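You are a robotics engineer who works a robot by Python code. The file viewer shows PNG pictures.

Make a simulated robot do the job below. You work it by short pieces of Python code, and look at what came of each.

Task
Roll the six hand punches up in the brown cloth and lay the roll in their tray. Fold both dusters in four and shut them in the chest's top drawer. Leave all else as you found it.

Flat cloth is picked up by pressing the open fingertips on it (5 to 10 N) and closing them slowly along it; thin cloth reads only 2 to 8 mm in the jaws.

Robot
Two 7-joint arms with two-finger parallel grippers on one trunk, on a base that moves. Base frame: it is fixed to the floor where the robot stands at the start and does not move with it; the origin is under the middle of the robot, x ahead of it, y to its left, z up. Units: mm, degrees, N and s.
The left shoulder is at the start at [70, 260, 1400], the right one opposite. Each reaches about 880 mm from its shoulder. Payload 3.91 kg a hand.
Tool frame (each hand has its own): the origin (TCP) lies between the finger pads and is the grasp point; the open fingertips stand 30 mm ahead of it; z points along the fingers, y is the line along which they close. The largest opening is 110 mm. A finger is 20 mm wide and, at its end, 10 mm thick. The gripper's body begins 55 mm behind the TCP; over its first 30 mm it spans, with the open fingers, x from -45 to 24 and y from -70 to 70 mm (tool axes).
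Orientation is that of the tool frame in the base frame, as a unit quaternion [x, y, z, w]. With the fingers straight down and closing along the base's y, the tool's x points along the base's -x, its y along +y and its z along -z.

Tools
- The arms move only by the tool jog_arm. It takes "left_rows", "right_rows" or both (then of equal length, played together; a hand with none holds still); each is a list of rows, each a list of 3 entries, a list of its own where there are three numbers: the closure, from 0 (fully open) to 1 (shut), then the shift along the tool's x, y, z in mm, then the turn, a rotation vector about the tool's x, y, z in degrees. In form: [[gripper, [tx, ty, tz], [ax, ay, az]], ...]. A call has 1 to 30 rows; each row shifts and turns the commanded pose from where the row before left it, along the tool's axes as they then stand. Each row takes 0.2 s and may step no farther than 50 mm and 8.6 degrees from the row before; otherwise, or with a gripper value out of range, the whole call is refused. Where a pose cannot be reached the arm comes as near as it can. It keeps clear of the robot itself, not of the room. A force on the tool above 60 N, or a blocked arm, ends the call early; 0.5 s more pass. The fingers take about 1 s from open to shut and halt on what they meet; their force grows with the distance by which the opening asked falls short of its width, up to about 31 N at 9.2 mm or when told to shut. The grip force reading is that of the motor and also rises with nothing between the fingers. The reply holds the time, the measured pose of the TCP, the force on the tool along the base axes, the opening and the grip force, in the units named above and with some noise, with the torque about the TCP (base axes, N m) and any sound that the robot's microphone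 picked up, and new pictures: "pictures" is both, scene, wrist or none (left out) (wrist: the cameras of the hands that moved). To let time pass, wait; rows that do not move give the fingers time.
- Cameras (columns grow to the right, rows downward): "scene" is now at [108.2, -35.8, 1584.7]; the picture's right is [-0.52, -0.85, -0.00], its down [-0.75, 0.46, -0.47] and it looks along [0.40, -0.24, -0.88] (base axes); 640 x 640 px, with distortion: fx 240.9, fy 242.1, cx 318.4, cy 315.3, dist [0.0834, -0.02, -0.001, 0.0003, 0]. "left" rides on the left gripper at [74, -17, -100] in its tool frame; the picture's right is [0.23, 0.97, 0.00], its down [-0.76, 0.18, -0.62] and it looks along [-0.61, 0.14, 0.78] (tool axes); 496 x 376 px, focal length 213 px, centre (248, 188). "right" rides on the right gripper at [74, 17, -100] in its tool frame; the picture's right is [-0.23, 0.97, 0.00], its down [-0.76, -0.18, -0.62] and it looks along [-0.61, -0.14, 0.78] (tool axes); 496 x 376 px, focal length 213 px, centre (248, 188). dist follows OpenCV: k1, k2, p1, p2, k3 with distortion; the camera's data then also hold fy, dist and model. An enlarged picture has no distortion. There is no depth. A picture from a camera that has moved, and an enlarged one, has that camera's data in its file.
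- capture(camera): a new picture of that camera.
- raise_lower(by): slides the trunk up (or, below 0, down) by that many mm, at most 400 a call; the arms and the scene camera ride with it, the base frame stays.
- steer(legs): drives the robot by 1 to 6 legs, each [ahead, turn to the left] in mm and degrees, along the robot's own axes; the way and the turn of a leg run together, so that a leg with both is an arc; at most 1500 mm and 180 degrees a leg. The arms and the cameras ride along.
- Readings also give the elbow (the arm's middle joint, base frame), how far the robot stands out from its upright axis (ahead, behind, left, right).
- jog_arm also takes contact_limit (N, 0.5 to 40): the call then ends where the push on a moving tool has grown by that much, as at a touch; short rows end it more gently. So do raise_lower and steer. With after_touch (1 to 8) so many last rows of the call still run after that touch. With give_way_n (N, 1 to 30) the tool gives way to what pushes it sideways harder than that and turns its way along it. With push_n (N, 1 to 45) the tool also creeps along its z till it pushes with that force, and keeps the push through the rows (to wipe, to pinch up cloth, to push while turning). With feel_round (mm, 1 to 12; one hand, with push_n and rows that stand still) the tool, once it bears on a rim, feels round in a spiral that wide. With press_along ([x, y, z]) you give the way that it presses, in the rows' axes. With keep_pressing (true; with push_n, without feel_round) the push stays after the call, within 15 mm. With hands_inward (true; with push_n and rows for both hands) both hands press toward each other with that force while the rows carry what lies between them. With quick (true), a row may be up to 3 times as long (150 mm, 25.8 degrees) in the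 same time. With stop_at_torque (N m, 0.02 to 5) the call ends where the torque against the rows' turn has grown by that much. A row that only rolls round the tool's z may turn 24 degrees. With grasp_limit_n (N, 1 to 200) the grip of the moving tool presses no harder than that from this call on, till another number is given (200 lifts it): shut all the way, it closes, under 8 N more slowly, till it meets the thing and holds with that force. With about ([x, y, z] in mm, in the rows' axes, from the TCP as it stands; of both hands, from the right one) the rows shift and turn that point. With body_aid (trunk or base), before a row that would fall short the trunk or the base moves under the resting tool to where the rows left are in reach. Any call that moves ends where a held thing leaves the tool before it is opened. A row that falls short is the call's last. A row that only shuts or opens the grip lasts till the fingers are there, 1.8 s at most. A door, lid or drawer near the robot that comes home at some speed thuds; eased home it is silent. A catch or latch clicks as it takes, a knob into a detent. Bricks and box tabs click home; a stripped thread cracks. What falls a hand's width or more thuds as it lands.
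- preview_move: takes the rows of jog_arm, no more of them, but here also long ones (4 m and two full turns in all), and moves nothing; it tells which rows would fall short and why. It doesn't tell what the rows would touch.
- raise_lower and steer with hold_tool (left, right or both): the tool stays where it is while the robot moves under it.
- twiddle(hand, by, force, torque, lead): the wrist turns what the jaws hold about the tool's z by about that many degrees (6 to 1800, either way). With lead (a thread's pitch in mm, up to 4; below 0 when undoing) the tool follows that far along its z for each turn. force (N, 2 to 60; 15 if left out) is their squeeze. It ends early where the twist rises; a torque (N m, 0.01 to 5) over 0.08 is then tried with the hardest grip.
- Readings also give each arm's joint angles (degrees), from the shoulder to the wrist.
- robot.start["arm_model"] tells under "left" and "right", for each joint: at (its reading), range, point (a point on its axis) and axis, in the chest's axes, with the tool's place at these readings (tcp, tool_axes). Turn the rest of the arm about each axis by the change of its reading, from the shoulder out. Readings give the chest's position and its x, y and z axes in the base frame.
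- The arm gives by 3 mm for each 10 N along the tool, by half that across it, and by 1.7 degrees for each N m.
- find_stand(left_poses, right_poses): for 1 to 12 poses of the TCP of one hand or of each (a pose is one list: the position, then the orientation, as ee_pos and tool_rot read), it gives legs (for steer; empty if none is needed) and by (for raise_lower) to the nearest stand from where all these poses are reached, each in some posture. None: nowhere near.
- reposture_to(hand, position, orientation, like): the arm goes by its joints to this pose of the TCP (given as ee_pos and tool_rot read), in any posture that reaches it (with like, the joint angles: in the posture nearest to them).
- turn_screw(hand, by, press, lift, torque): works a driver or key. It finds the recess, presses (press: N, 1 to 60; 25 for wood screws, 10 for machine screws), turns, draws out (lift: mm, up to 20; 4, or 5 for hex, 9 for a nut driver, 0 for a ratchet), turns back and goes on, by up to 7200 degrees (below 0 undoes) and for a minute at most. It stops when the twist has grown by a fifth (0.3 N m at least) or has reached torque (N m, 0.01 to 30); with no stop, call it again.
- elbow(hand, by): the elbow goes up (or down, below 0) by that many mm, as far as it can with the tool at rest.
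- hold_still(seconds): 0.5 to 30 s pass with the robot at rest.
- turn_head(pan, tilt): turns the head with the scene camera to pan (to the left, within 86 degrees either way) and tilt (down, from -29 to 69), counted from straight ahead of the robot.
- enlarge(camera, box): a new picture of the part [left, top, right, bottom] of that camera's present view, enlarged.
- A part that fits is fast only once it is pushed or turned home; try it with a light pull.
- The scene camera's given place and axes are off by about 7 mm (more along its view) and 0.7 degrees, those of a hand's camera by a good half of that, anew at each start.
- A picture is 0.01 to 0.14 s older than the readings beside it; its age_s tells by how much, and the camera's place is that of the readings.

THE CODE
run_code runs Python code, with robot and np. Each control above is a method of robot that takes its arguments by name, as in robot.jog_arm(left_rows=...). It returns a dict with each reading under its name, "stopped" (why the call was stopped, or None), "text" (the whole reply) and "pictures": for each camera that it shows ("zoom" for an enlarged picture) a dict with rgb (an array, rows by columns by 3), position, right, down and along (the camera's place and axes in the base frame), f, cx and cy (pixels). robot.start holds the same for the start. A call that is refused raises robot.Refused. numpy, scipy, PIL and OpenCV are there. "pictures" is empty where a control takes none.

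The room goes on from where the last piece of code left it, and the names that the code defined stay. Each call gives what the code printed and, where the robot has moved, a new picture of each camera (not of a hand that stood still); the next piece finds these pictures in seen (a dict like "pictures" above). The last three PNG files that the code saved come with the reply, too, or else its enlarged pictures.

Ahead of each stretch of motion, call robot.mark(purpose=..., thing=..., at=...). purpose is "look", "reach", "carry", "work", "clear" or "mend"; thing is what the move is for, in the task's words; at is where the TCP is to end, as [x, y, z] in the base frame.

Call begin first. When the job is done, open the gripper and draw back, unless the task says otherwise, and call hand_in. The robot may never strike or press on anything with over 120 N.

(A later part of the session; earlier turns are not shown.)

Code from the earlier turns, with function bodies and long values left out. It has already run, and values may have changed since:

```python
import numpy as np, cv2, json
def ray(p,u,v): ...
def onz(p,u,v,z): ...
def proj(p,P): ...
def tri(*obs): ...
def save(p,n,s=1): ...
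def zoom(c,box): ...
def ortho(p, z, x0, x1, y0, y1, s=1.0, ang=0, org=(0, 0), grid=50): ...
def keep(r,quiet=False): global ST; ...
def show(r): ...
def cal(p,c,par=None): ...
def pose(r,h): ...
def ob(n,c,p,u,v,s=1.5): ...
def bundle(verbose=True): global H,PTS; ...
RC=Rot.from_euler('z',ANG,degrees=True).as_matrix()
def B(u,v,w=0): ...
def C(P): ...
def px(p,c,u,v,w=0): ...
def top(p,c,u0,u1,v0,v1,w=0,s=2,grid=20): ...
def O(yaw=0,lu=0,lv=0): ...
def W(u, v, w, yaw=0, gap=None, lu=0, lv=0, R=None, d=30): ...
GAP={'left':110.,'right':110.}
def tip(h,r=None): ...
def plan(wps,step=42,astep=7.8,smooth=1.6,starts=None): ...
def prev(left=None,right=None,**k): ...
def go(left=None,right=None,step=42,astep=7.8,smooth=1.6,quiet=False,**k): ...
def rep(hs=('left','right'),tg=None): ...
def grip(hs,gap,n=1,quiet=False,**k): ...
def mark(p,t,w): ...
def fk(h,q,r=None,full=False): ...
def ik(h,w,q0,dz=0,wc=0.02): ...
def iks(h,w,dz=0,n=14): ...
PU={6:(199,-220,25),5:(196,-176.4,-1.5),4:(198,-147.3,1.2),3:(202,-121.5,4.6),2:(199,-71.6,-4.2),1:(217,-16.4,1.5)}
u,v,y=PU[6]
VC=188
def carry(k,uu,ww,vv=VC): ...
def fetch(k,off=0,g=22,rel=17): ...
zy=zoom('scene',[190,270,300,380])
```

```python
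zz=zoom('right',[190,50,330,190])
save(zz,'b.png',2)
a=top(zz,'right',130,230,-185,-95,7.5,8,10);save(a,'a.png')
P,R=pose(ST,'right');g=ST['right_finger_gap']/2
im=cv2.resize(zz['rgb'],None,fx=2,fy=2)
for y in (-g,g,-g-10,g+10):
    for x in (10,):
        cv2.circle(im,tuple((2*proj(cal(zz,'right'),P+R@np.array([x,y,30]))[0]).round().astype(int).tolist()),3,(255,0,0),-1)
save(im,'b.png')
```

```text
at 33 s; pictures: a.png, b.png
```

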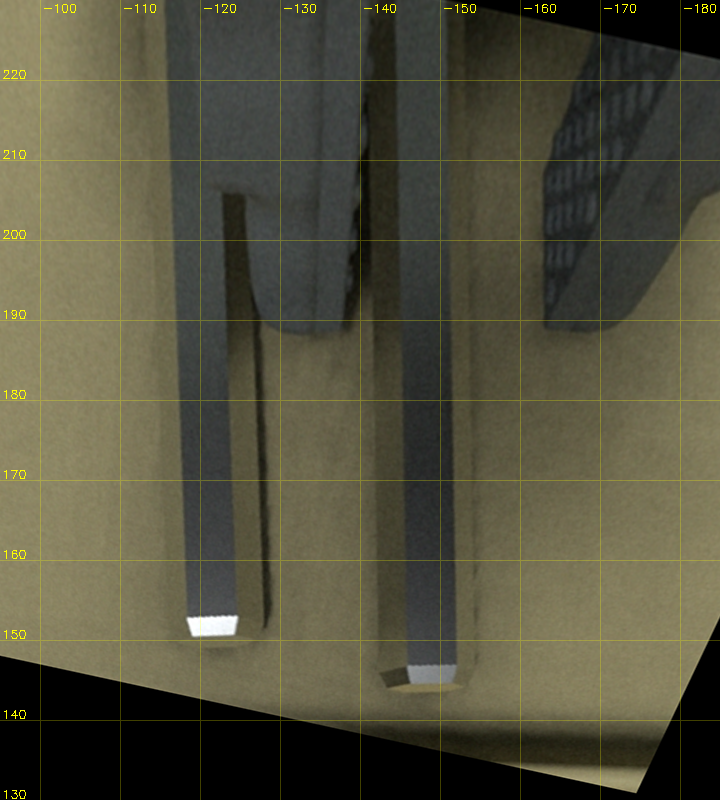

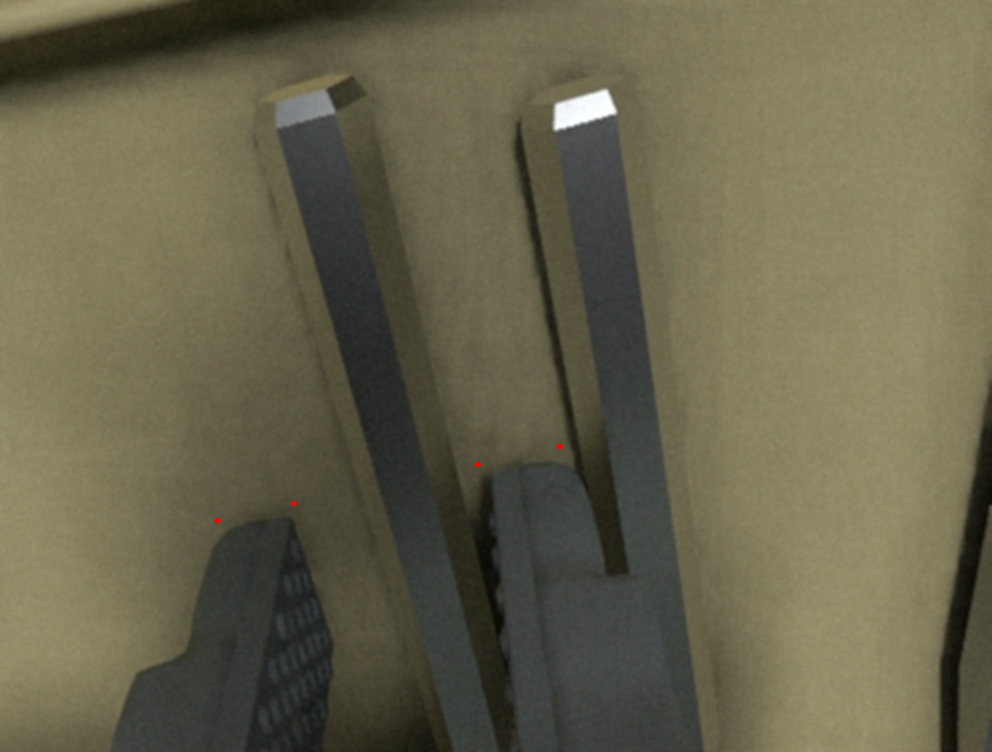

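```python
PU[4]=(198,-148.5,1.2)
go(right=[W(198,-151.8,4,1.2),W(198,-151.8,-0.1,1.2)],step=4,smooth=1,contact_limit=5)
assert tip('right')[2]<1.5
a=top(zy,'scene',90,170,110,270,7,6,10);save(a,'a.png')
carry(4,128,9.5,VC+1)
zz=zoom('right',[130,30,380,220])
```

```text
t 33.9 stopped: None []
  right tip [ 197.8 -151.3   -0.8]  err [-0.2  0.5 -0.7] F [-0.3 -0.1  0.4] gap 23.4 gf 0.0 elb [  13. -256.  393.] q [ 72.  35. -99.  67. -66.  -6. 122.]
t 34.6 stopped: None []
  right tip [ 198.2 -149.1   -0.2]  F [-0.1 -0.1  0.1] gap 11.3 gf 31.3 elb [  13. -256.  393.] q [ 72.  35. -99.  68. -66.  -7. 122.]
t 39.2 stopped: None []
  right tip [127.6 189.4   7.9]  err [-0.2  0.5  0.4] F [ 0.   0.  -0.4] gap 11.3 gf 31.0 elb [ 64. -11. 404.] q [  77.   -4. -112.   70.  -66.   -5.   76.]
at 39 s; pictures: scene, right, a.png
```

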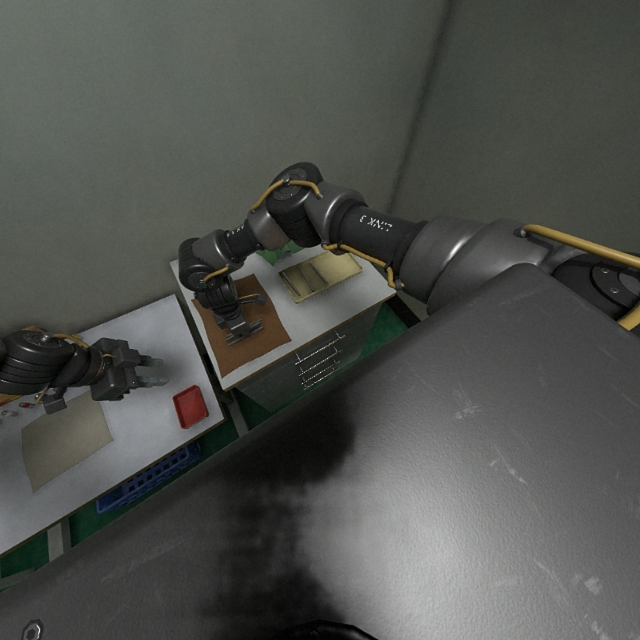

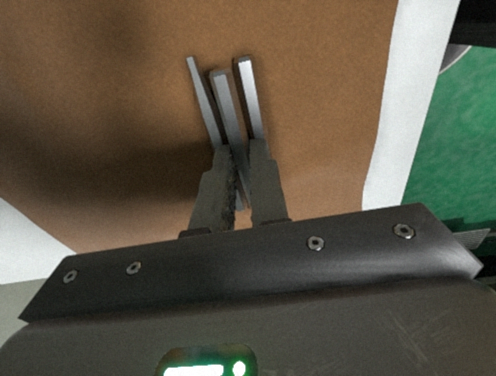

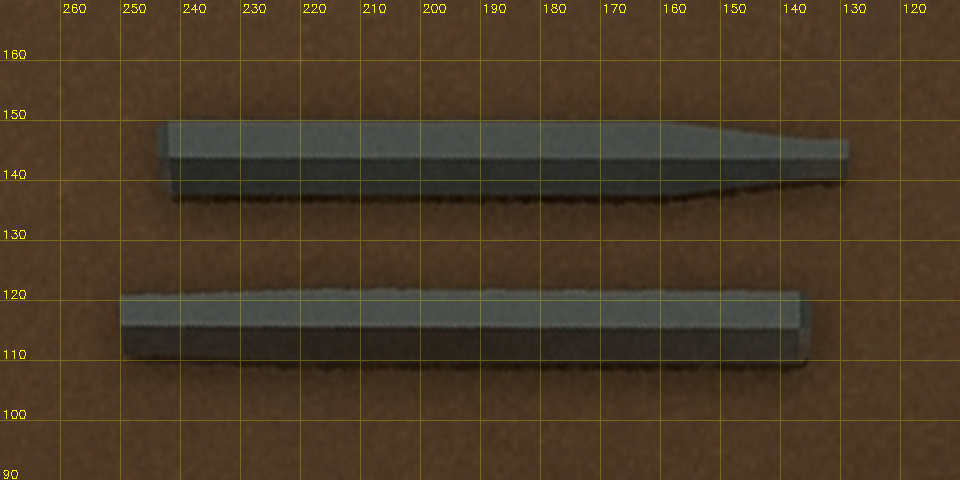

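```python
PU[3]=(202,-119.5,2.2)
fetch(3,0,28,rel=18)
zy=zoom('scene',[200,285,290,375])
a=top(zy,'scene',90,170,110,270,9,6,10);save(a,'a.png')
```

```text
t 44.9 stopped: None []
  right tip [ 201.9 -119.4   -0.3]  err [-0.2 -0.  -0.2] F [-0.3 -0.5  0.1] gap 27.3 gf 0.1 elb [  24. -238.  392.] q [  72.   32. -100.   68.  -66.   -7.  125.]
at 45 s; pictures: scene, right, a.png
```

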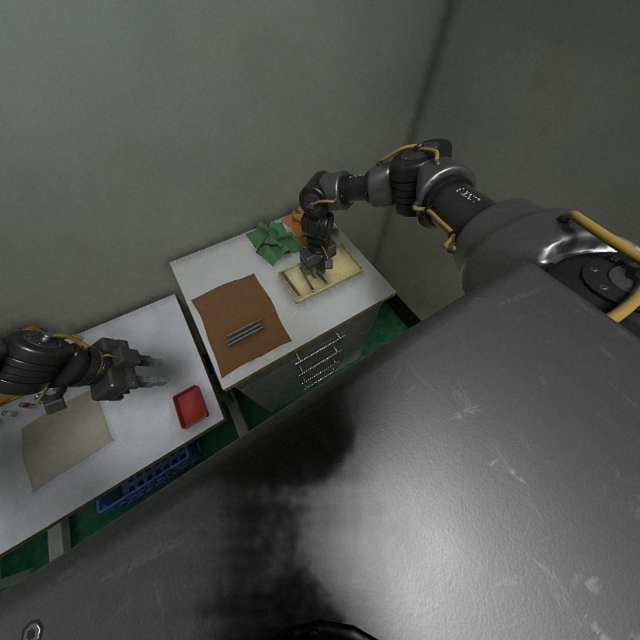

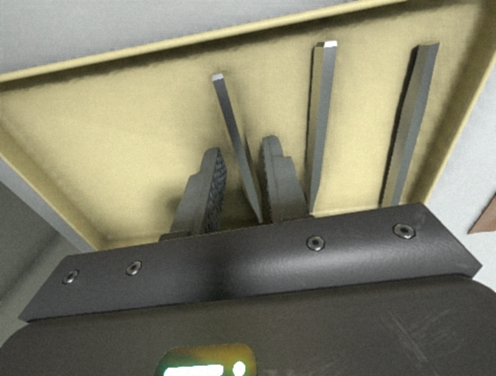

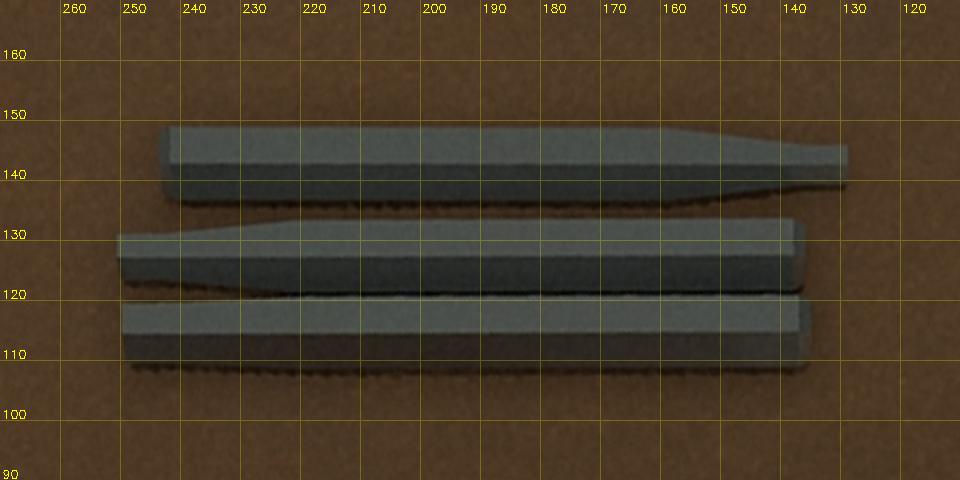

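```python
carry(3,135.7,8.5,VC+4)
fetch(2,0,28,rel=18)
zy=zoom('scene',[200,285,290,375])
a=top(zy,'scene',90,170,110,270,17,6,10);save(a,'a.png')
zz=zoom('right',[190,10,450,210])
b=top(zz,'right',130,250,-100,20,9,6,10);save(b,'b.png')
```

```text
t 45.7 stopped: None []
  right tip [ 202.2 -119.6   -0.2]  F [-0.3 -0.2  0.1] gap 11.3 gf 30.8 elb [  25. -236.  392.] q [  72.   31. -100.   67.  -67.   -7.  124.]
t 50.8 stopped: stopped in row 3 (right hand): the force on the tool changed by as much as was asked; the commanded pose now lies on the row's line, as far along as the tool got []
  right tip [135.5 191.1   7.1]  err [-0.1 -0.9  0.6] F [ 0.1 -0.3  1. ] gap 11.3 gf 30.9 elb [ 61. -10. 398.] q [  76.   -4. -110.   68.  -67.   -6.   74.]
t 56.5 stopped: None []
  right tip [199.1 -71.6   0.9]  err [-0.1  0.1  1. ] F [-0.2 -0.   0.3] gap 28.5 gf 0.0 elb [  34. -212.  388.] q [ 72.  27. -99.  69. -68.  -9. 136.]
at 57 s; pictures: scene, right, a.png, b.png
```

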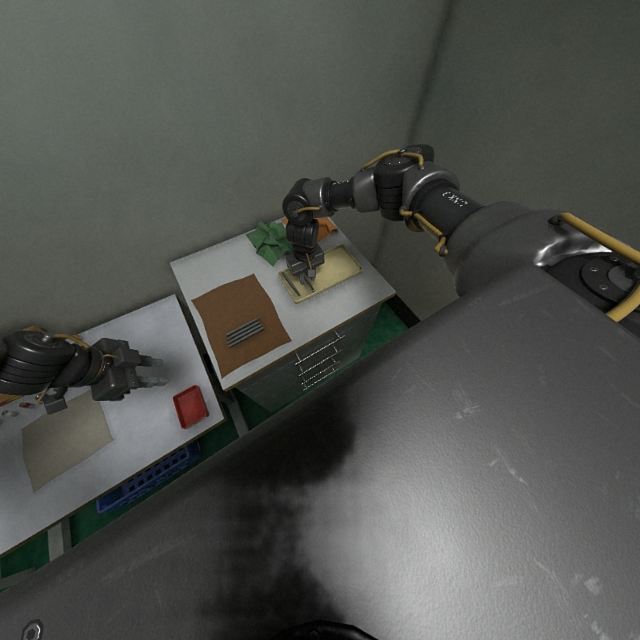

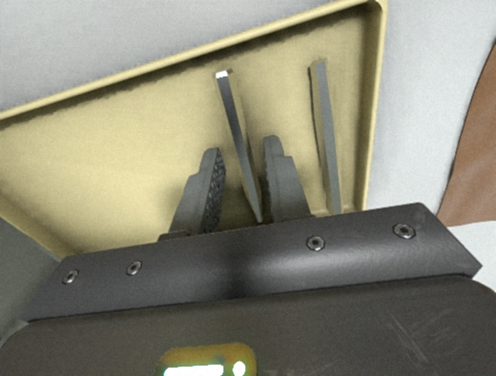

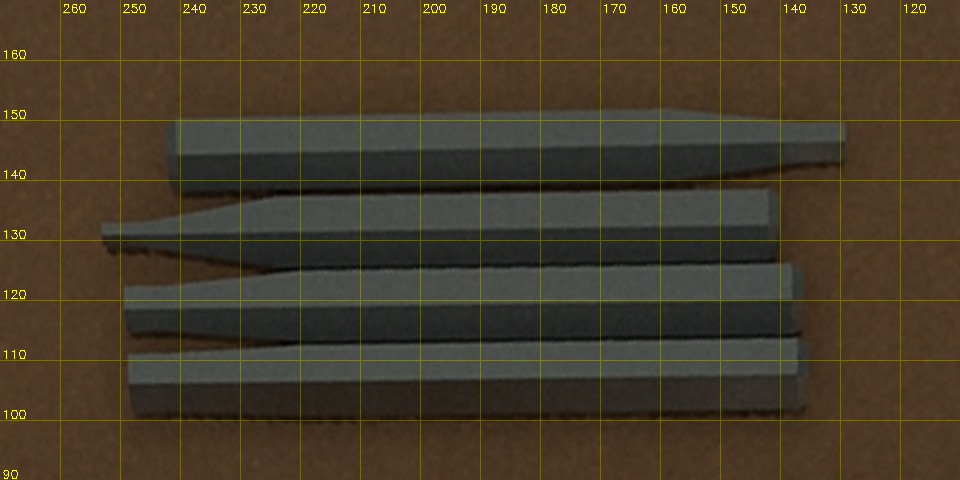

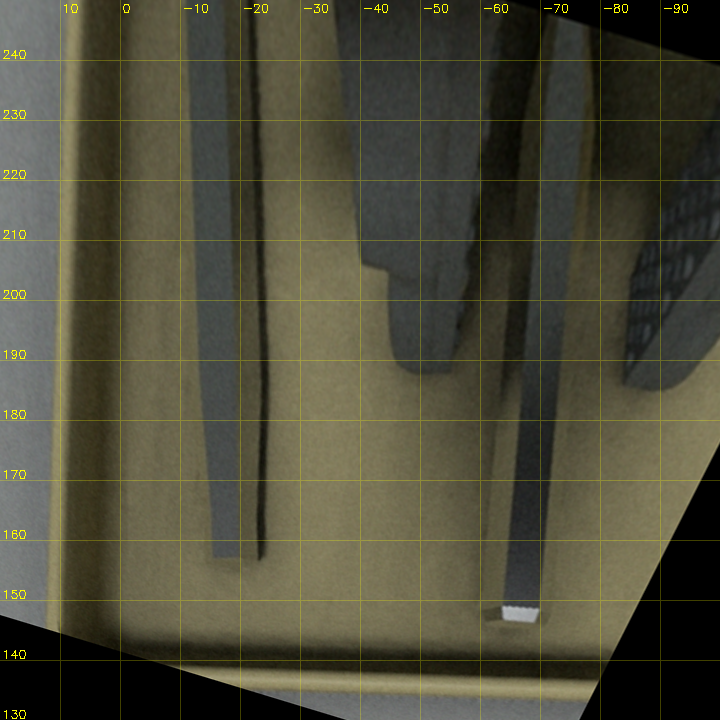

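```python
def carry(k,uu,ww,vv=VC,yy=90):
    u,v,y=PU[k]
    go(right=[W(u,v,0,y,0)],smooth=1,quiet=True);
    if ST['right_finger_force']<28: grip('right',0,1,quiet=True)
    rep(['right'])
    assert 7<ST['right_finger_gap']<15
    mark('carry','hand punch',W(uu,vv,ww,yy))
    go(right=[W(u,v+1,55,y+2),W(uu+3,vv-20,60,yy-2),W(uu,vv,ww+5,yy)],quiet=True)
    go(right=[W(uu,vv,ww,yy)],step=3,smooth=1)
PU[2]=(199,-70.5,-4.2);PU[1]=(217,-15.8,1.0)
carry(2,132.3,8.3,VC,91)
fetch(1,-2.0,21,rel=17)
zy=zoom('scene',[200,285,290,375])
a=top(zy,'scene',90,170,110,270,9,6,10);save(a,'a.png');save(zy,'b.png')
```

```text
t 57.4 stopped: None []
  right tip [198.8 -70.2  -0.2]  F [-0.7 -1.   1.6] gap 11.3 gf 30.5 elb [  35. -211.  387.] q [ 72.  27. -99.  68. -68.  -8. 136.]
t 62.0 stopped: None []
  right tip [132.7 188.3   8.5]  err [0.5 0.4 0.2] F [-0.3 -0.3 -0.5] gap 11.3 gf 30.8 elb [ 63. -10. 406.] q [  77.   -4. -113.   69.  -65.   -4.   75.]
t 67.8 stopped: None []
  right tip [217.7 -17.6  -0. ]  err [0.7 0.  0.1] F [-0.1 -0.   0.1] gap 20.3 gf 0.1 elb [  51. -159.  383.] q [ 72.  19. -99.  61. -69.  -7. 132.]
at 68 s; pictures: scene, right, a.png, b.png
```

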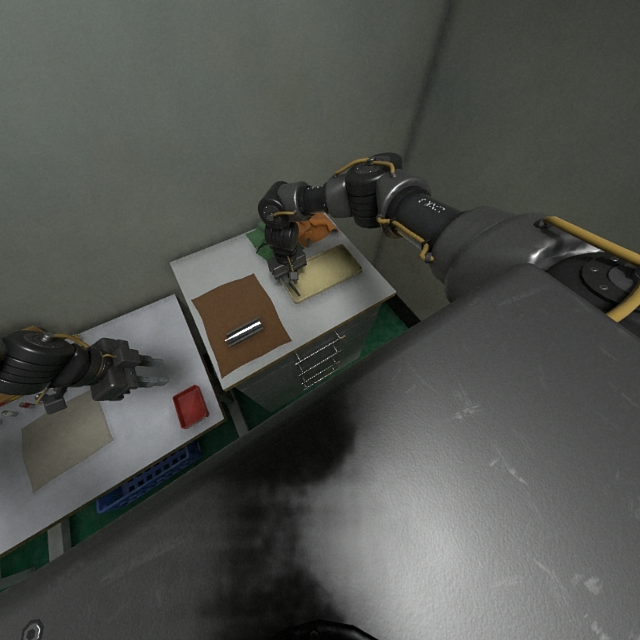

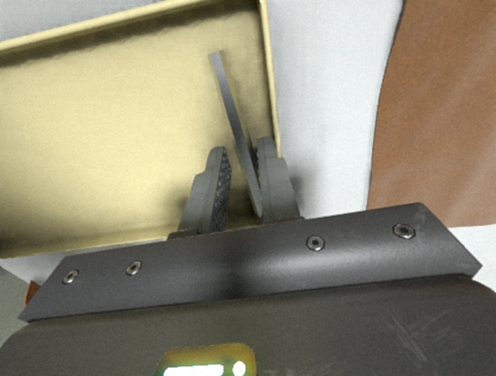

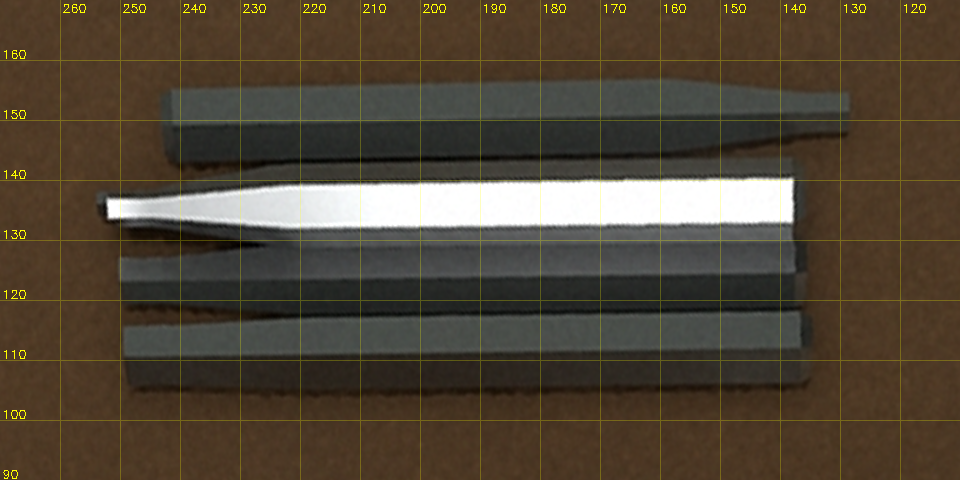

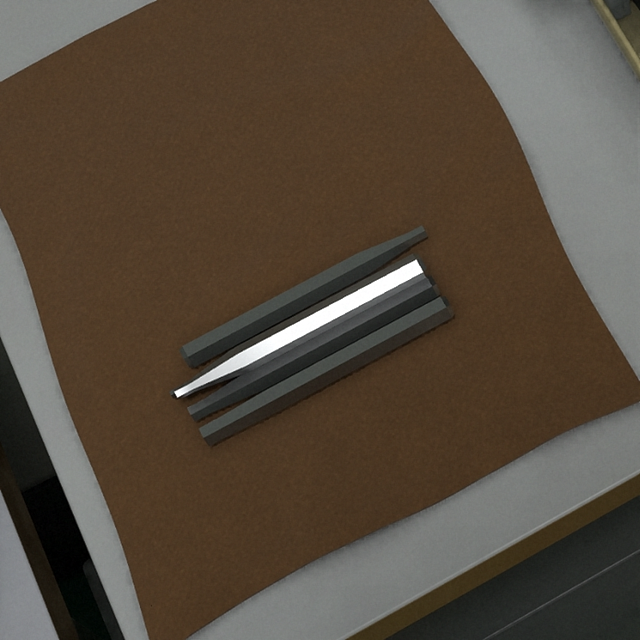

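```python
carry(1,120,19.5,VC+2,91)
go(right=[W(120,VC+2,20,91,18)],smooth=1,quiet=True)
if ST['right_finger_gap']<15: grip('right',18,1,quiet=True)
w=W(60,112,55,90,22)
mark('reach','brown cloth',w)
go(right=[W(118,VC-2,52,90),w])
zy=zoom('scene',[190,270,310,390]);zz=zoom('right',[60,0,440,288])
a=top(zy,'scene',0,200,50,330,-2,3,10);save(a,'a.png');save(zy,'b.png');save(zz,'c.png')
for d in (60,70,80):
    prev(left=[W(60,300,60,-90),W(45,VC+d,0,-90)],right=[W(50,100,40,90),W(45,VC-d,0,90)])
```

```text
t 68.6 stopped: None []
  right tip [216.6 -16.3   0.2]  F [-0.1 -0.2  0. ] gap 11.3 gf 31.3 elb [  52. -158.  383.] q [ 72.  18. -99.  61. -69.  -8. 132.]
t 73.2 stopped: None []
  right tip [120.4 190.   18.9]  err [ 0.5  0.1 -0.6] F [-0.4 -0.1 -0.3] gap 11.3 gf 31.3 elb [ 67. -13. 417.] q [  79.   -4. -114.   74.  -65.   -4.   79.]
t 75.6 stopped: None []
  right tip [ 59.1 112.1  54.7]  err [-0.9  0.2 -0.3] F [-0.3 -0.2 -0.1] gap 21.4 gf 0.0 elb [  73. -105.  434.] q [  82.   10. -111.  103.  -70.  -13.   93.]
7 rows: every row is in reach
6 rows: every row is in reach
6 rows: every row is in reach
at 76 s; pictures: scene, right, a.png, b.png, c.png
```

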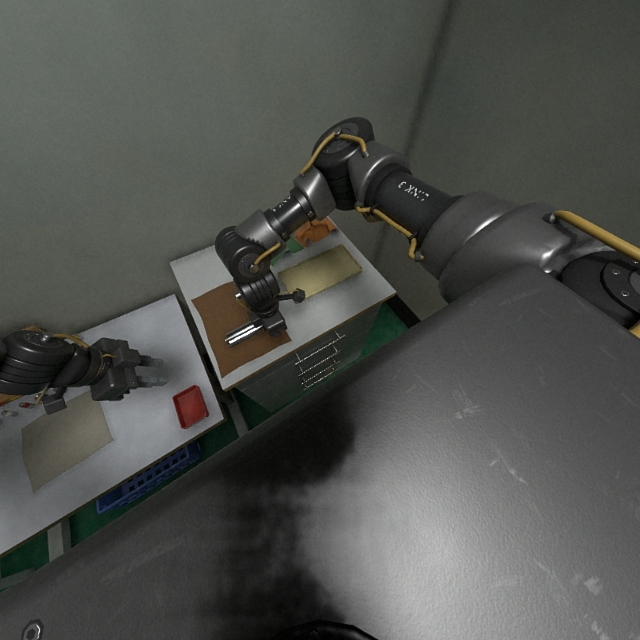

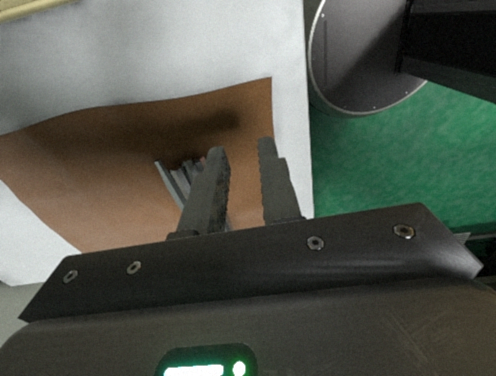

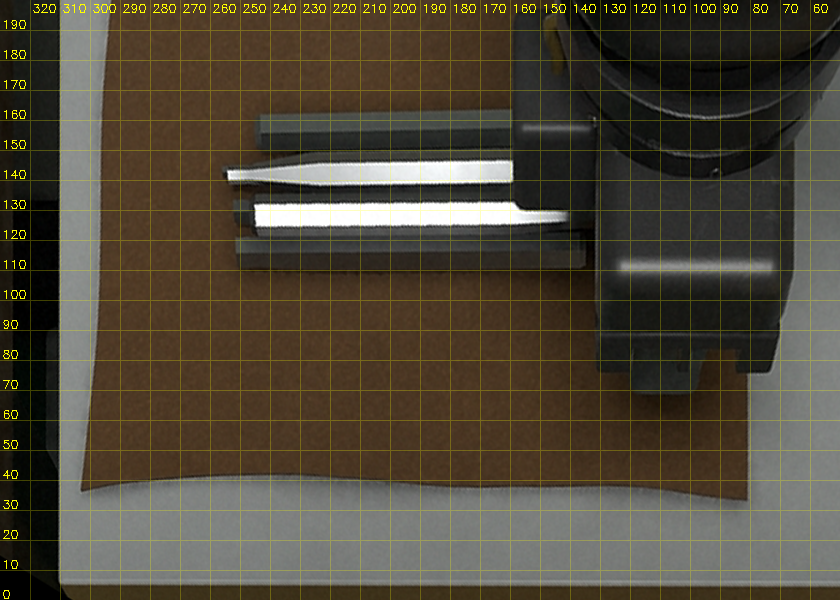

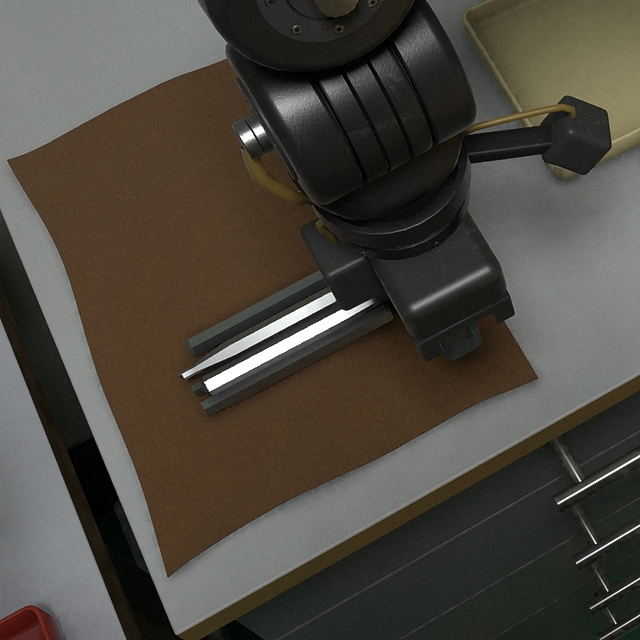

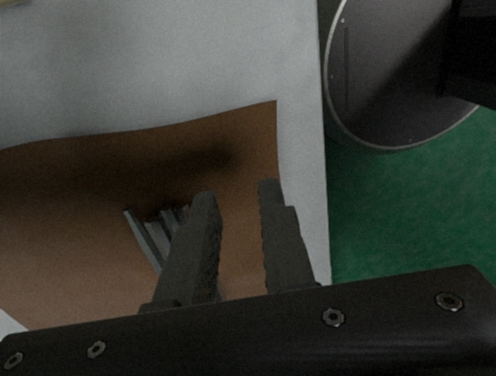

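```python
H0=H
ob('CFR2','right',zz,276,100,1.0);ob('CFR2','scene',zy,538,378,1.2)
HM=897.5
bundle(False);HT=H;H=H0
print(C(PTS['CFR2']),C(PTS['TFL']),C(PTS['p4h']),H,HT)
a=top(zy,'scene',0,130,50,330,-1.5,3,10);b=top(zz,'right',0,130,50,330,-1.5,3,10);save(np.vstack([a,b]),'a.png')
```

```text
{'scene': [-1.94, -4.67, 1.73, 0.66, -0.2, 0.79], 'left': [-1.41, -1.5, 5.7, 0.19, -0.09, -0.09], 'right': [1.56, 0.56, 3.44, 0.01, 0.18, 0.01]} H 897.6 +- 0.5
rms 0.47810132855341736 [('p1L', 'scene', [-0.1, -2.5]), ('CFL', 'scene', [-0.4, 2.6])]
[31.4 80.9 -1. ] [  3.  308.3  -2.6] [ 146.9 -148.9    8.5] 900.0291131611385 897.5598278269864
at 76 s; pictures: a.png
```

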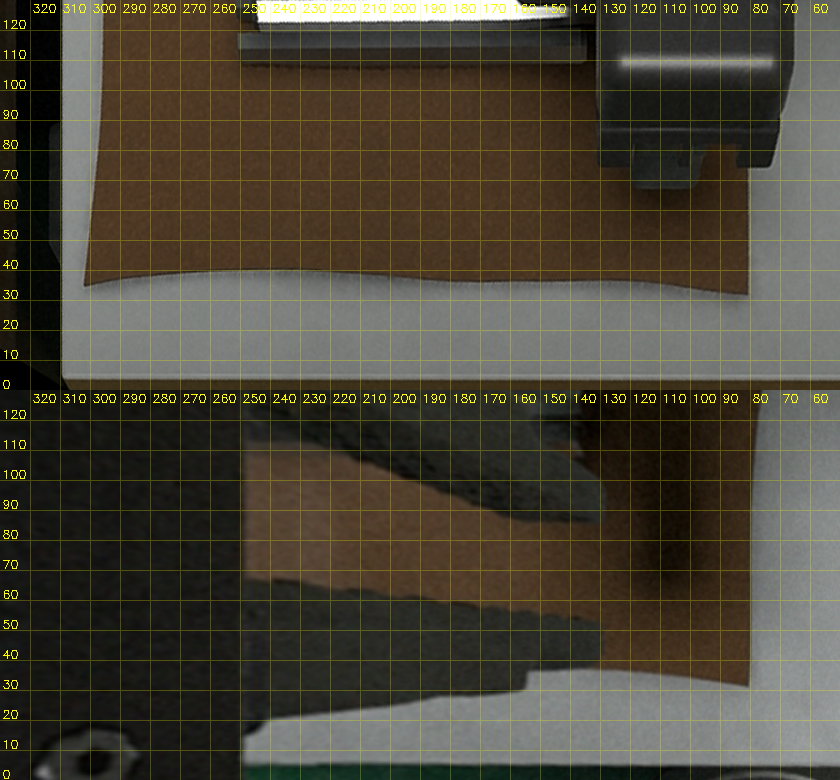

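```python
VR,VL=126,254
mark('reach','brown cloth',W(52,VR,-3,90))
r=keep(robot.raise_lower(by=-150,hold_tool='both'),True);rep()
wl=[W(58,290,55,-90,24,lv=-4),W(57,VL,8,-90,24)];wr=[W(55,120,35,90,24),W(53,VR,8,90,24)]
prev(left=wl,right=wr)
arc=[(66,14,0),(78,31,-5),(96,42,-12),(118,44,-22),(135,36,-30),(144,25,-35)]
prev(left=wl+[W(u,VL,w,-90,lu=l) for u,w,l in arc],right=wr+[W(u,VR,w,90,lu=l) for u,w,l in arc])
prev(left=[W(200,VL+10,60,-90),W(318,VL,-3,-90)],right=[W(200,VR-10,60,90),W(315,VR,-3,90)])
```

```text
t 78.5 stopped: None []
  left tip [ 70.5 385.7 112.6]  F [-0.1  0.5  0.1] gap 39.8 gf 0.2 elb [-25. 704. 391.] q [ 98.  46. -93. 124. -70.  11.  80.]
  right tip [ 59.8 111.8  55.2]  F [-0.3 -0.1  0.4] gap 21.4 gf 0.0 elb [  75. -118.  396.] q [  98.   12. -100.  116.  -79.    3.  104.]
6 rows: every row is in reach
11 rows: left hand would fall short: row 9, 11 (row 9: the arm would meet the other arm; short by 10.0 mm and 4.0 degrees; the last pose is in reach with the trunk moved by 150.0 mm; with body_aid the robot looks for a place from which the rows are in reach)
10 rows: left hand would fall short: row 9 (row 9: the arm would meet the other arm; short by 13.0 mm and 0.0 degrees; another posture of the arm reaches the last pose; with body_aid the robot looks for a place from which the rows are in reach)
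right hand would fall short: row 9 (row 9: the arm would meet the other arm; short by 12.0 mm and 0.0 degrees; another posture of the arm reaches the last pose; with body_aid the robot looks for a place from which the rows are in reach)
at 78 s; pictures: scene
```

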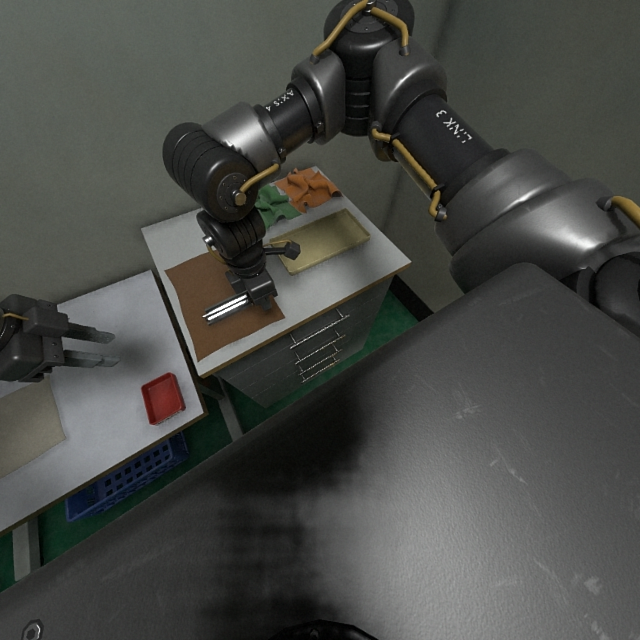

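```python
for d in (70,76,82):
    VR,VL=190-d,190+d
    wl=[W(58,295,55,-90,24,lv=-4),W(57,VL,8,-90,24)];wr=[W(55,113,35,90,24),W(53,VR,8,90,24)]
    prev(left=wl+[W(u,VL,w,-90,lu=l) for u,w,l in arc],right=wr+[W(u,VR,w,90,lu=l) for u,w,l in arc])
    prev(left=[W(200,VL+10,60,-90),W(318,VL,-3,-90)],right=[W(200,VR-10,60,90),W(315,VR,-3,90)])
```

```text
11 rows: left hand would fall short: row 10 (row 10: the arm would meet the other arm; short by 11.0 mm and 4.0 degrees; the last pose is in reach with the trunk moved by 150.0 mm; with body_aid the robot looks for a place from which the rows are in reach)
10 rows: left hand would fall short: row 9 (row 9: the arm would meet the other arm; short by 24.0 mm and 0.0 degrees; another posture of the arm reaches the last pose; with body_aid the robot looks for a place from which the rows are in reach)
11 rows: left hand would fall short: row 10 (row 10: the arm would meet the other arm; short by 16.0 mm and 5.0 degrees; the last pose is in reach with the trunk moved by 100.0 mm; with body_aid the robot looks for a place from which the rows are in reach)
10 rows: left hand would fall short: row 9, 10 (row 9: the arm would meet the other arm; short by 22.0 mm and 0.0 degrees; another posture of the arm reaches the last pose; with body_aid the robot looks for a place from which the rows are in reach)
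11 rows: left hand would fall short: row 11 (row 11: joint 3 at its end (1 is at the shoulder); short by 3.0 mm and 1.0 degrees; the last pose is in reach with the trunk moved by 100.0 mm; with body_aid the robot looks for a place from which the rows are in reach)
right hand would fall short: row 10 (row 10: the arm would meet the other arm; short by 10.0 mm and 3.0 degrees; the last pose is in reach with the trunk moved by -50.0 mm; with body_aid the robot looks for a place from which the rows are in reach)
10 rows: left hand would fall short: row 9 (row 9: the arm would meet the other arm; short by 11.0 mm and 0.0 degrees; another posture of the arm reaches the last pose; with body_aid the robot looks for a place from which the rows are in reach)
at 78 s; pictures: scene
```

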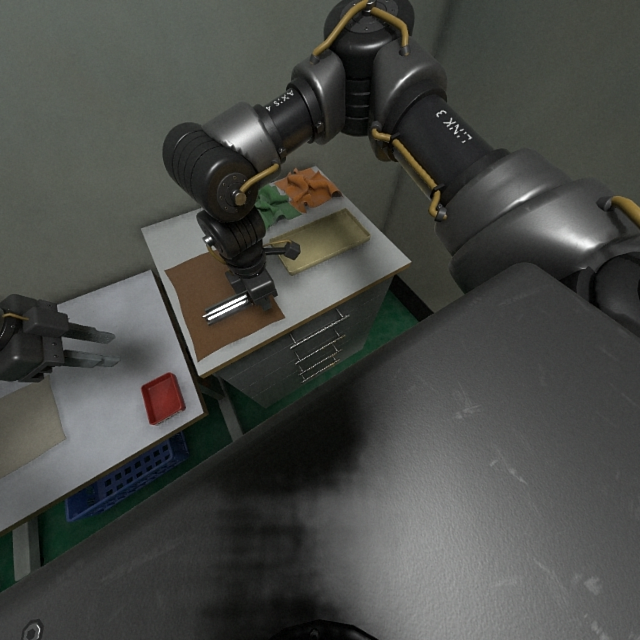

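```python
VR,VL=118,262
wl=[W(58,295,55,-90,24,lv=-4),W(57,VL,8,-90,24)];wr=[W(55,113,35,90,24),W(53,VR,8,90,24)]
for k in (0.7,1):
  for lv in (8,12):
    print(k,lv)
    prev(left=wl+[W(u,VL,w,-90,lu=l*k,lv=-lv*min(1,(i+1)/4)) for i,(u,w,l) in enumerate(arc)],right=wr+[W(u,VR,w,90,lu=l*k,lv=lv*min(1,(i+1)/4)) for i,(u,w,l) in enumerate(arc)])
for lv in (4,8):
    prev(left=[W(200,VL+10,60,-90,lv=-10),W(318,VL,-3,-90,lv=-lv)],right=[W(200,VR-10,60,90,lv=10),W(315,VR,-3,90,lv=lv)])
```

```text
0.7 8
10 rows: every row is in reach
0.7 12
10 rows: every row is in reach
1 8
11 rows: every row is in reach
1 12
11 rows: every row is in reach
10 rows: every row is in reach
10 rows: every row is in reach
at 78 s; pictures: scene
```

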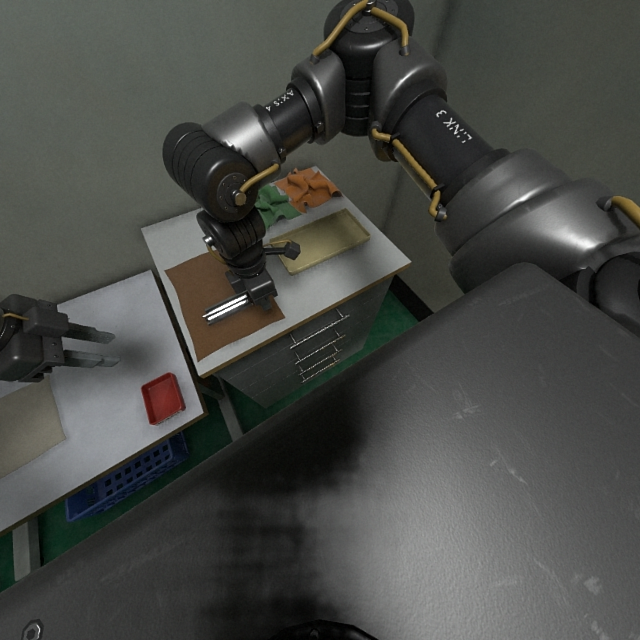

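```python
mark('reach','brown cloth',W(54,VR,-3,90))
wl=[W(59,295,50,-90,24,lv=-4),W(57.5,VL,0,-90,24)];wr=[W(55,115,35,90,24),W(54,VR,0,90,24)]
go(left=wl,right=wr)
def pinch(hs,shift,g1=0,n=6,push=7,pre=3,post=2):
    # shift: dict hand -> total TCP shift in chest axes while closing
    rows={}
    for h in hs:
        P,R=pose(ST,h);g0=GAP[h];d=R.T@RC@np.array(shift[h],float)/n;d[2]=0 if abs(R[2,2])>0.99 else d[2]
        rows[h+'_rows']=[[1-g0/110,[0,0,0],[0,0,0]]]*pre+[[float(1-(g0+(g1-g0)*(i+1)/n)/110),d.tolist(),[0,0,0]] for i in range(n)]+[[1-g1/110,[0,0,0],[0,0,0]]]*post
        GAP[h]=g1
    r=keep(robot.jog_arm(**rows,push_n=push),True);rep(hs);return r
mark('work','brown cloth',W(63,VR,-3,90))
pinch(['left','right'],dict(left=(10,0,0),right=(10,0,0)),pre=4)
zz=zoom('right',[150,70,330,206]);zy=zoom('left',[160,70,340,206]);zx=zoom('scene',[160,240,310,390])
```

```text
t 80.3 stopped: None []
  left tip [ 57.8 261.3   0.1]  err [ 0.2 -0.6  0.1] F [-0.1  0.2  0.6] gap 24.6 gf 0.1 elb [ 73. 482. 374.] q [  95.    9. -109.  112.  -71.   -2.  101.]
  right tip [ 53.5 118.4  -0.3]  err [-0.5  0.5 -0.3] F [-0.  -0.4  0.2] gap 24.6 gf 0.1 elb [ 78. -95. 388.] q [  98.    9. -113.  114.  -68.   -2.  103.]
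t 82.8 stopped: None []
  left tip [ 66.7 260.6  -3. ]  F [-2.   0.4  8. ] gap 0.0 gf 4.6 elb [ 73. 481. 372.] q [  95.    8. -110.  109.  -71.   -2.   99.]
  right tip [ 62.5 118.4  -3.2]  F [-1.9 -0.2  7.1] gap 1.2 gf 1.6 elb [ 78. -98. 384.] q [  97.    9. -113.  111.  -67.   -1.  100.]
at 83 s; pictures: scene, right, left, 124_zoom.png, 125_zoom.png, 126_zoom.png
```

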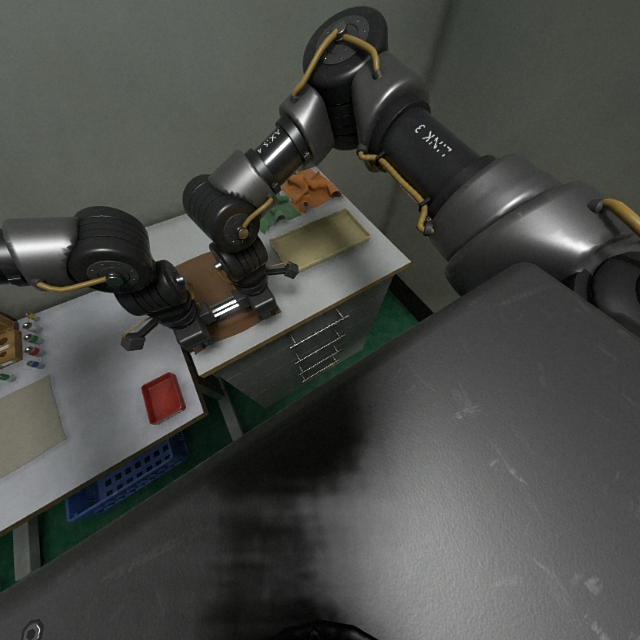

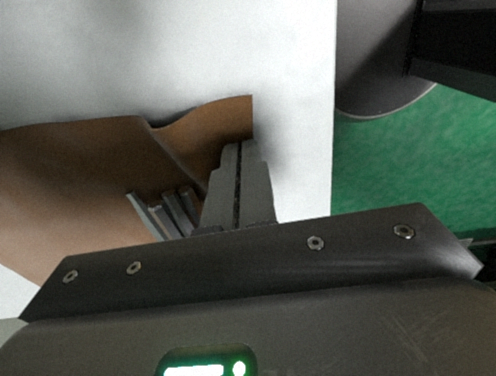

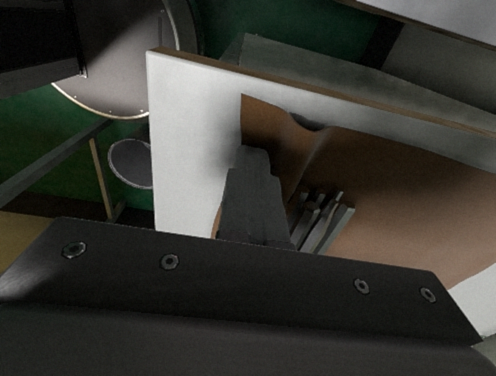

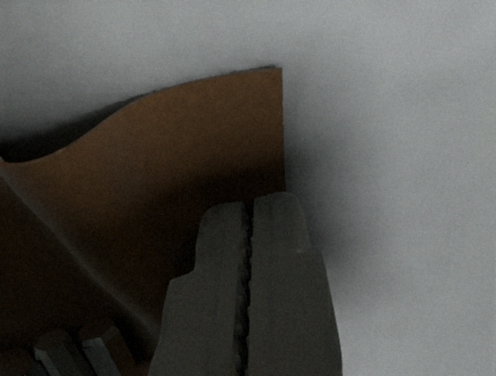

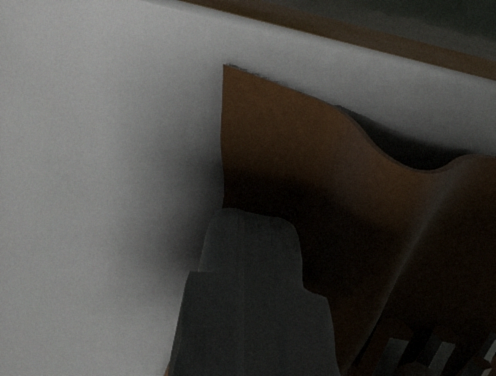

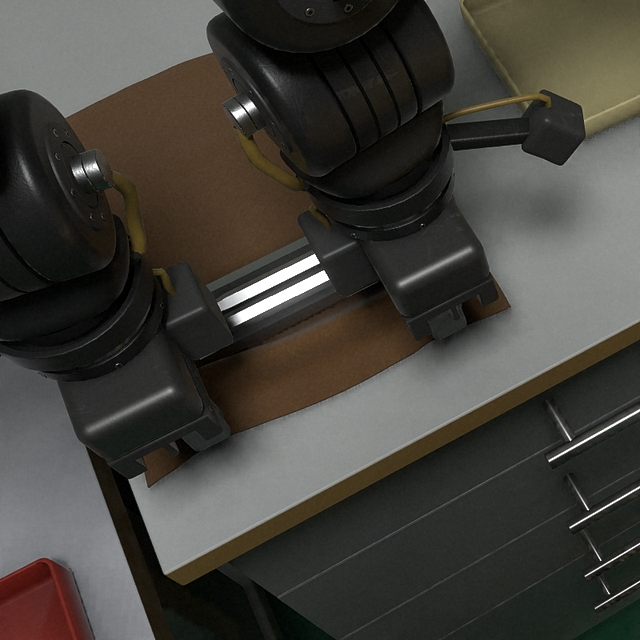

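```python
def slide(hs,d,n,push=8,pre=3,post=1,gap=None):
    rows={}
    for h in hs:
        P,R=pose(ST,h);g=1-GAP[h]/110;dd=R.T@RC@np.array(d[h] if isinstance(d,dict) else d,float)
        s=np.diff((1-np.cos(np.linspace(0,np.pi,n+1)))/2)*0.5+0.5/n
        rows[h+'_rows']=[[g,[0,0,0],[0,0,0]]]*pre+[[g,(dd*k).tolist(),[0,0,0]] for k in s]+[[g,[0,0,0],[0,0,0]]]*post
    r=keep(robot.jog_arm(**rows,push_n=push),True);rep(hs);return r
mark('mend','brown cloth',W(17,VR,-3,90))
go(left=[W(66,VL,17,-90),W(77,VL,17,-90),W(77,VL,0,-90)],right=[W(63,VR,17,90),W(75,VR,17,90),W(75,VR,0,90)],step=16,smooth=1.3)
zz=zoom('right',[120,40,360,222]);zy=zoom('left',[140,40,380,222])
slide(['left','right'],(-58,0,0),9,push=9,pre=4)
zz=zoom('right',[120,40,360,222]);zy=zoom('left',[140,40,380,222]);zx=zoom('scene',[160,250,310,400])
```

```text
t 84.3 stopped: None []
  left tip [ 78.  263.1  -2.7]  err [ 1.1  1.3 -2.7] F [ 0.  -0.1  0.2] gap 0.0 gf 4.1 elb [ 72. 481. 385.] q [  97.    8. -113.  107.  -67.    1.   97.]
  right tip [ 75.5 117.1  -2. ]  err [ 0.3 -1.  -2. ] F [-0.2 -0.   0.2] gap 0.8 gf 0.0 elb [  77. -100.  385.] q [  97.    9. -113.  109.  -67.   -1.   99.]
t 87.3 stopped: None []
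  left tip [ 21.4 262.2  -3.3]  F [ 2.5 -0.2  7.5] gap 0.0 gf 4.6 elb [ 74. 475. 380.] q [  96.    8. -112.  119.  -68.   -5.  109.]
  right tip [ 19.5 118.5  -3.4]  F [ 3.  -0.6 11.2] gap 0.4 gf 0.1 elb [ 79. -91. 378.] q [  96.    8. -111.  121.  -69.   -6.  111.]
at 87 s; pictures: scene, right, left, 132_zoom.png, 133_zoom.png, 134_zoom.png
```

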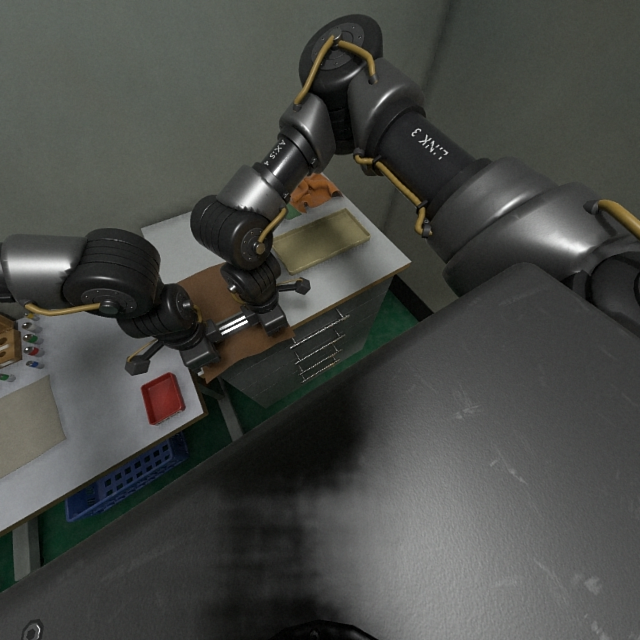

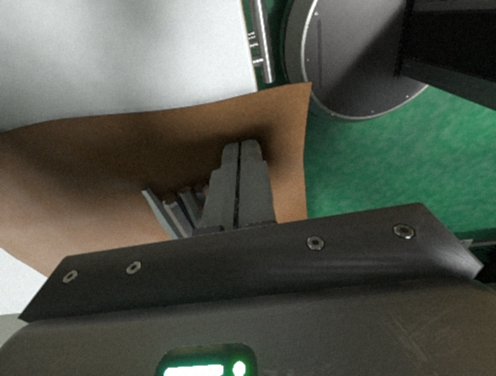

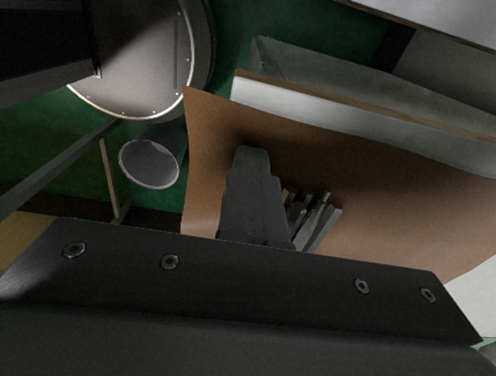

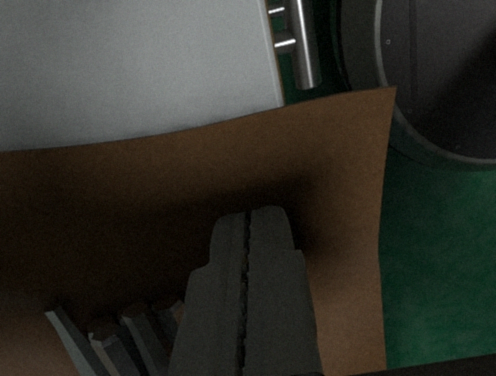

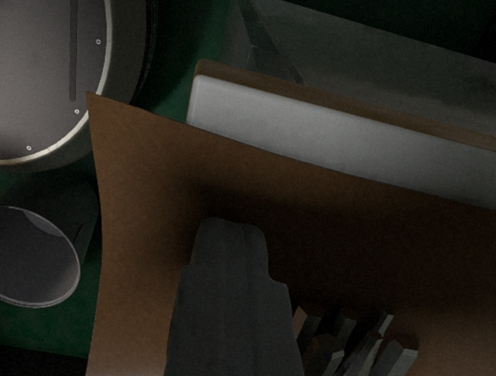

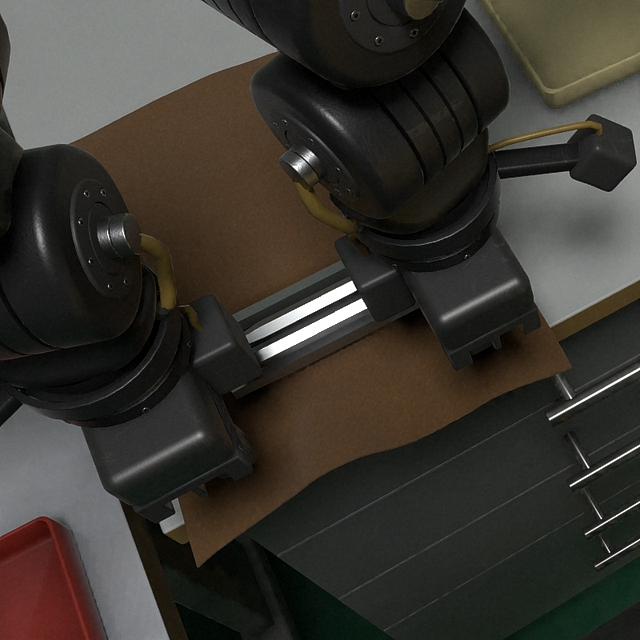

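```python
def T3(*o):
    X,e=tri(*[(cal(p,c),u,v) for c,p,u,v in o]);return C(X).round(1),e
print(T3(('right',zz,396,86),('scene',zx,570,369)),T3(('left',zy,86,91),('scene',zx,197,568)))
a=top(zx,'scene',-50,130,50,330,-2,3,10);save(a,'a.png')
save(np.vstack([top(zz,'right',-50,100,50,200,-2,4,10),top(zy,'left',-50,100,180,330,-2,4,10)]),'b.png')
for lu in (45,60):
  for dz in (0,):
    for h,v,y in (('left',VL,-90),('right',VR,90)):
        q=np.array(ST[h+'_joint angles'])
        for l in np.linspace(0,lu,5): q,e,m=ik(h,W(0,v,0,y,lu=l),q,dz)
        print(lu,h,q.round(),round(e,1),round(m),C(fk(h,q,full=True)[2][3]))
    prev(left=[W(15,VL,15,-90),W(-20,VL,20,-90,lu=lu*.7),W(0,VL,0,-90,lu=lu)],right=[W(15,VR,15,90),W(-20,VR,20,90,lu=lu*.7),W(0,VR,0,90,lu=lu)])
```

```text
(array([-25.9,  83.3,  -3.5]), [0.8, 0.8]) (array([-24.2, 299.7,   0.1]), [0.3, 0.3])
45 left [ 101.  -23. -133.  139.  -84.  -41.  167.] 39.6 0 [ 34.4 285.1 390.9]
45 right [ 101.  -23. -133.  139.  -84.  -40.  168.] 40.4 0 [ 36.4 102.3 391.4]
8 rows: left hand would fall short: row 4, 5, 6, 7, 8 (row 4: the arm would meet the other arm; short by 9.0 mm and 6.0 degrees; the last pose is in reach with the trunk moved by 100.0 mm; with body_aid the robot looks for a place from which the rows are in reach)
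right hand would fall short: row 6, 7, 8 (row 6: joint 2, 4, 5 at its end (1 is at the shoulder); short by 7.0 mm and 7.0 degrees; the last pose is in reach with the trunk moved by 100.0 mm; with body_aid the robot looks for a place from which the rows are in reach)
60 left [  99.  -23. -136.  137.  -84.  -46.  166.] 81.5 0 [ 35.9 286.5 383.2]
60 right [ 100.  -23. -137.  138.  -84.  -45.  168.] 82.6 0 [ 37.8 101.1 384.2]
10 rows: left hand would fall short: row 4, 5, 6, 7, 8, 9 (row 4: the arm would meet the other arm; short by 8.0 mm and 6.0 degrees; the last pose is in reach with the trunk moved by 50.0 mm; with body_aid the robot looks for a place from which the rows are in reach)
right hand would fall short: row 6, 7, 8, 9, 10 (row 6: joint 2, 4, 5 at its end (1 is at the shoulder); short by 8.0 mm and 6.0 degrees; the last pose is in reach with the trunk moved by 50.0 mm; with body_aid the robot looks for a place from which the rows are in reach)
at 87 s; pictures: scene, a.png, b.png
```

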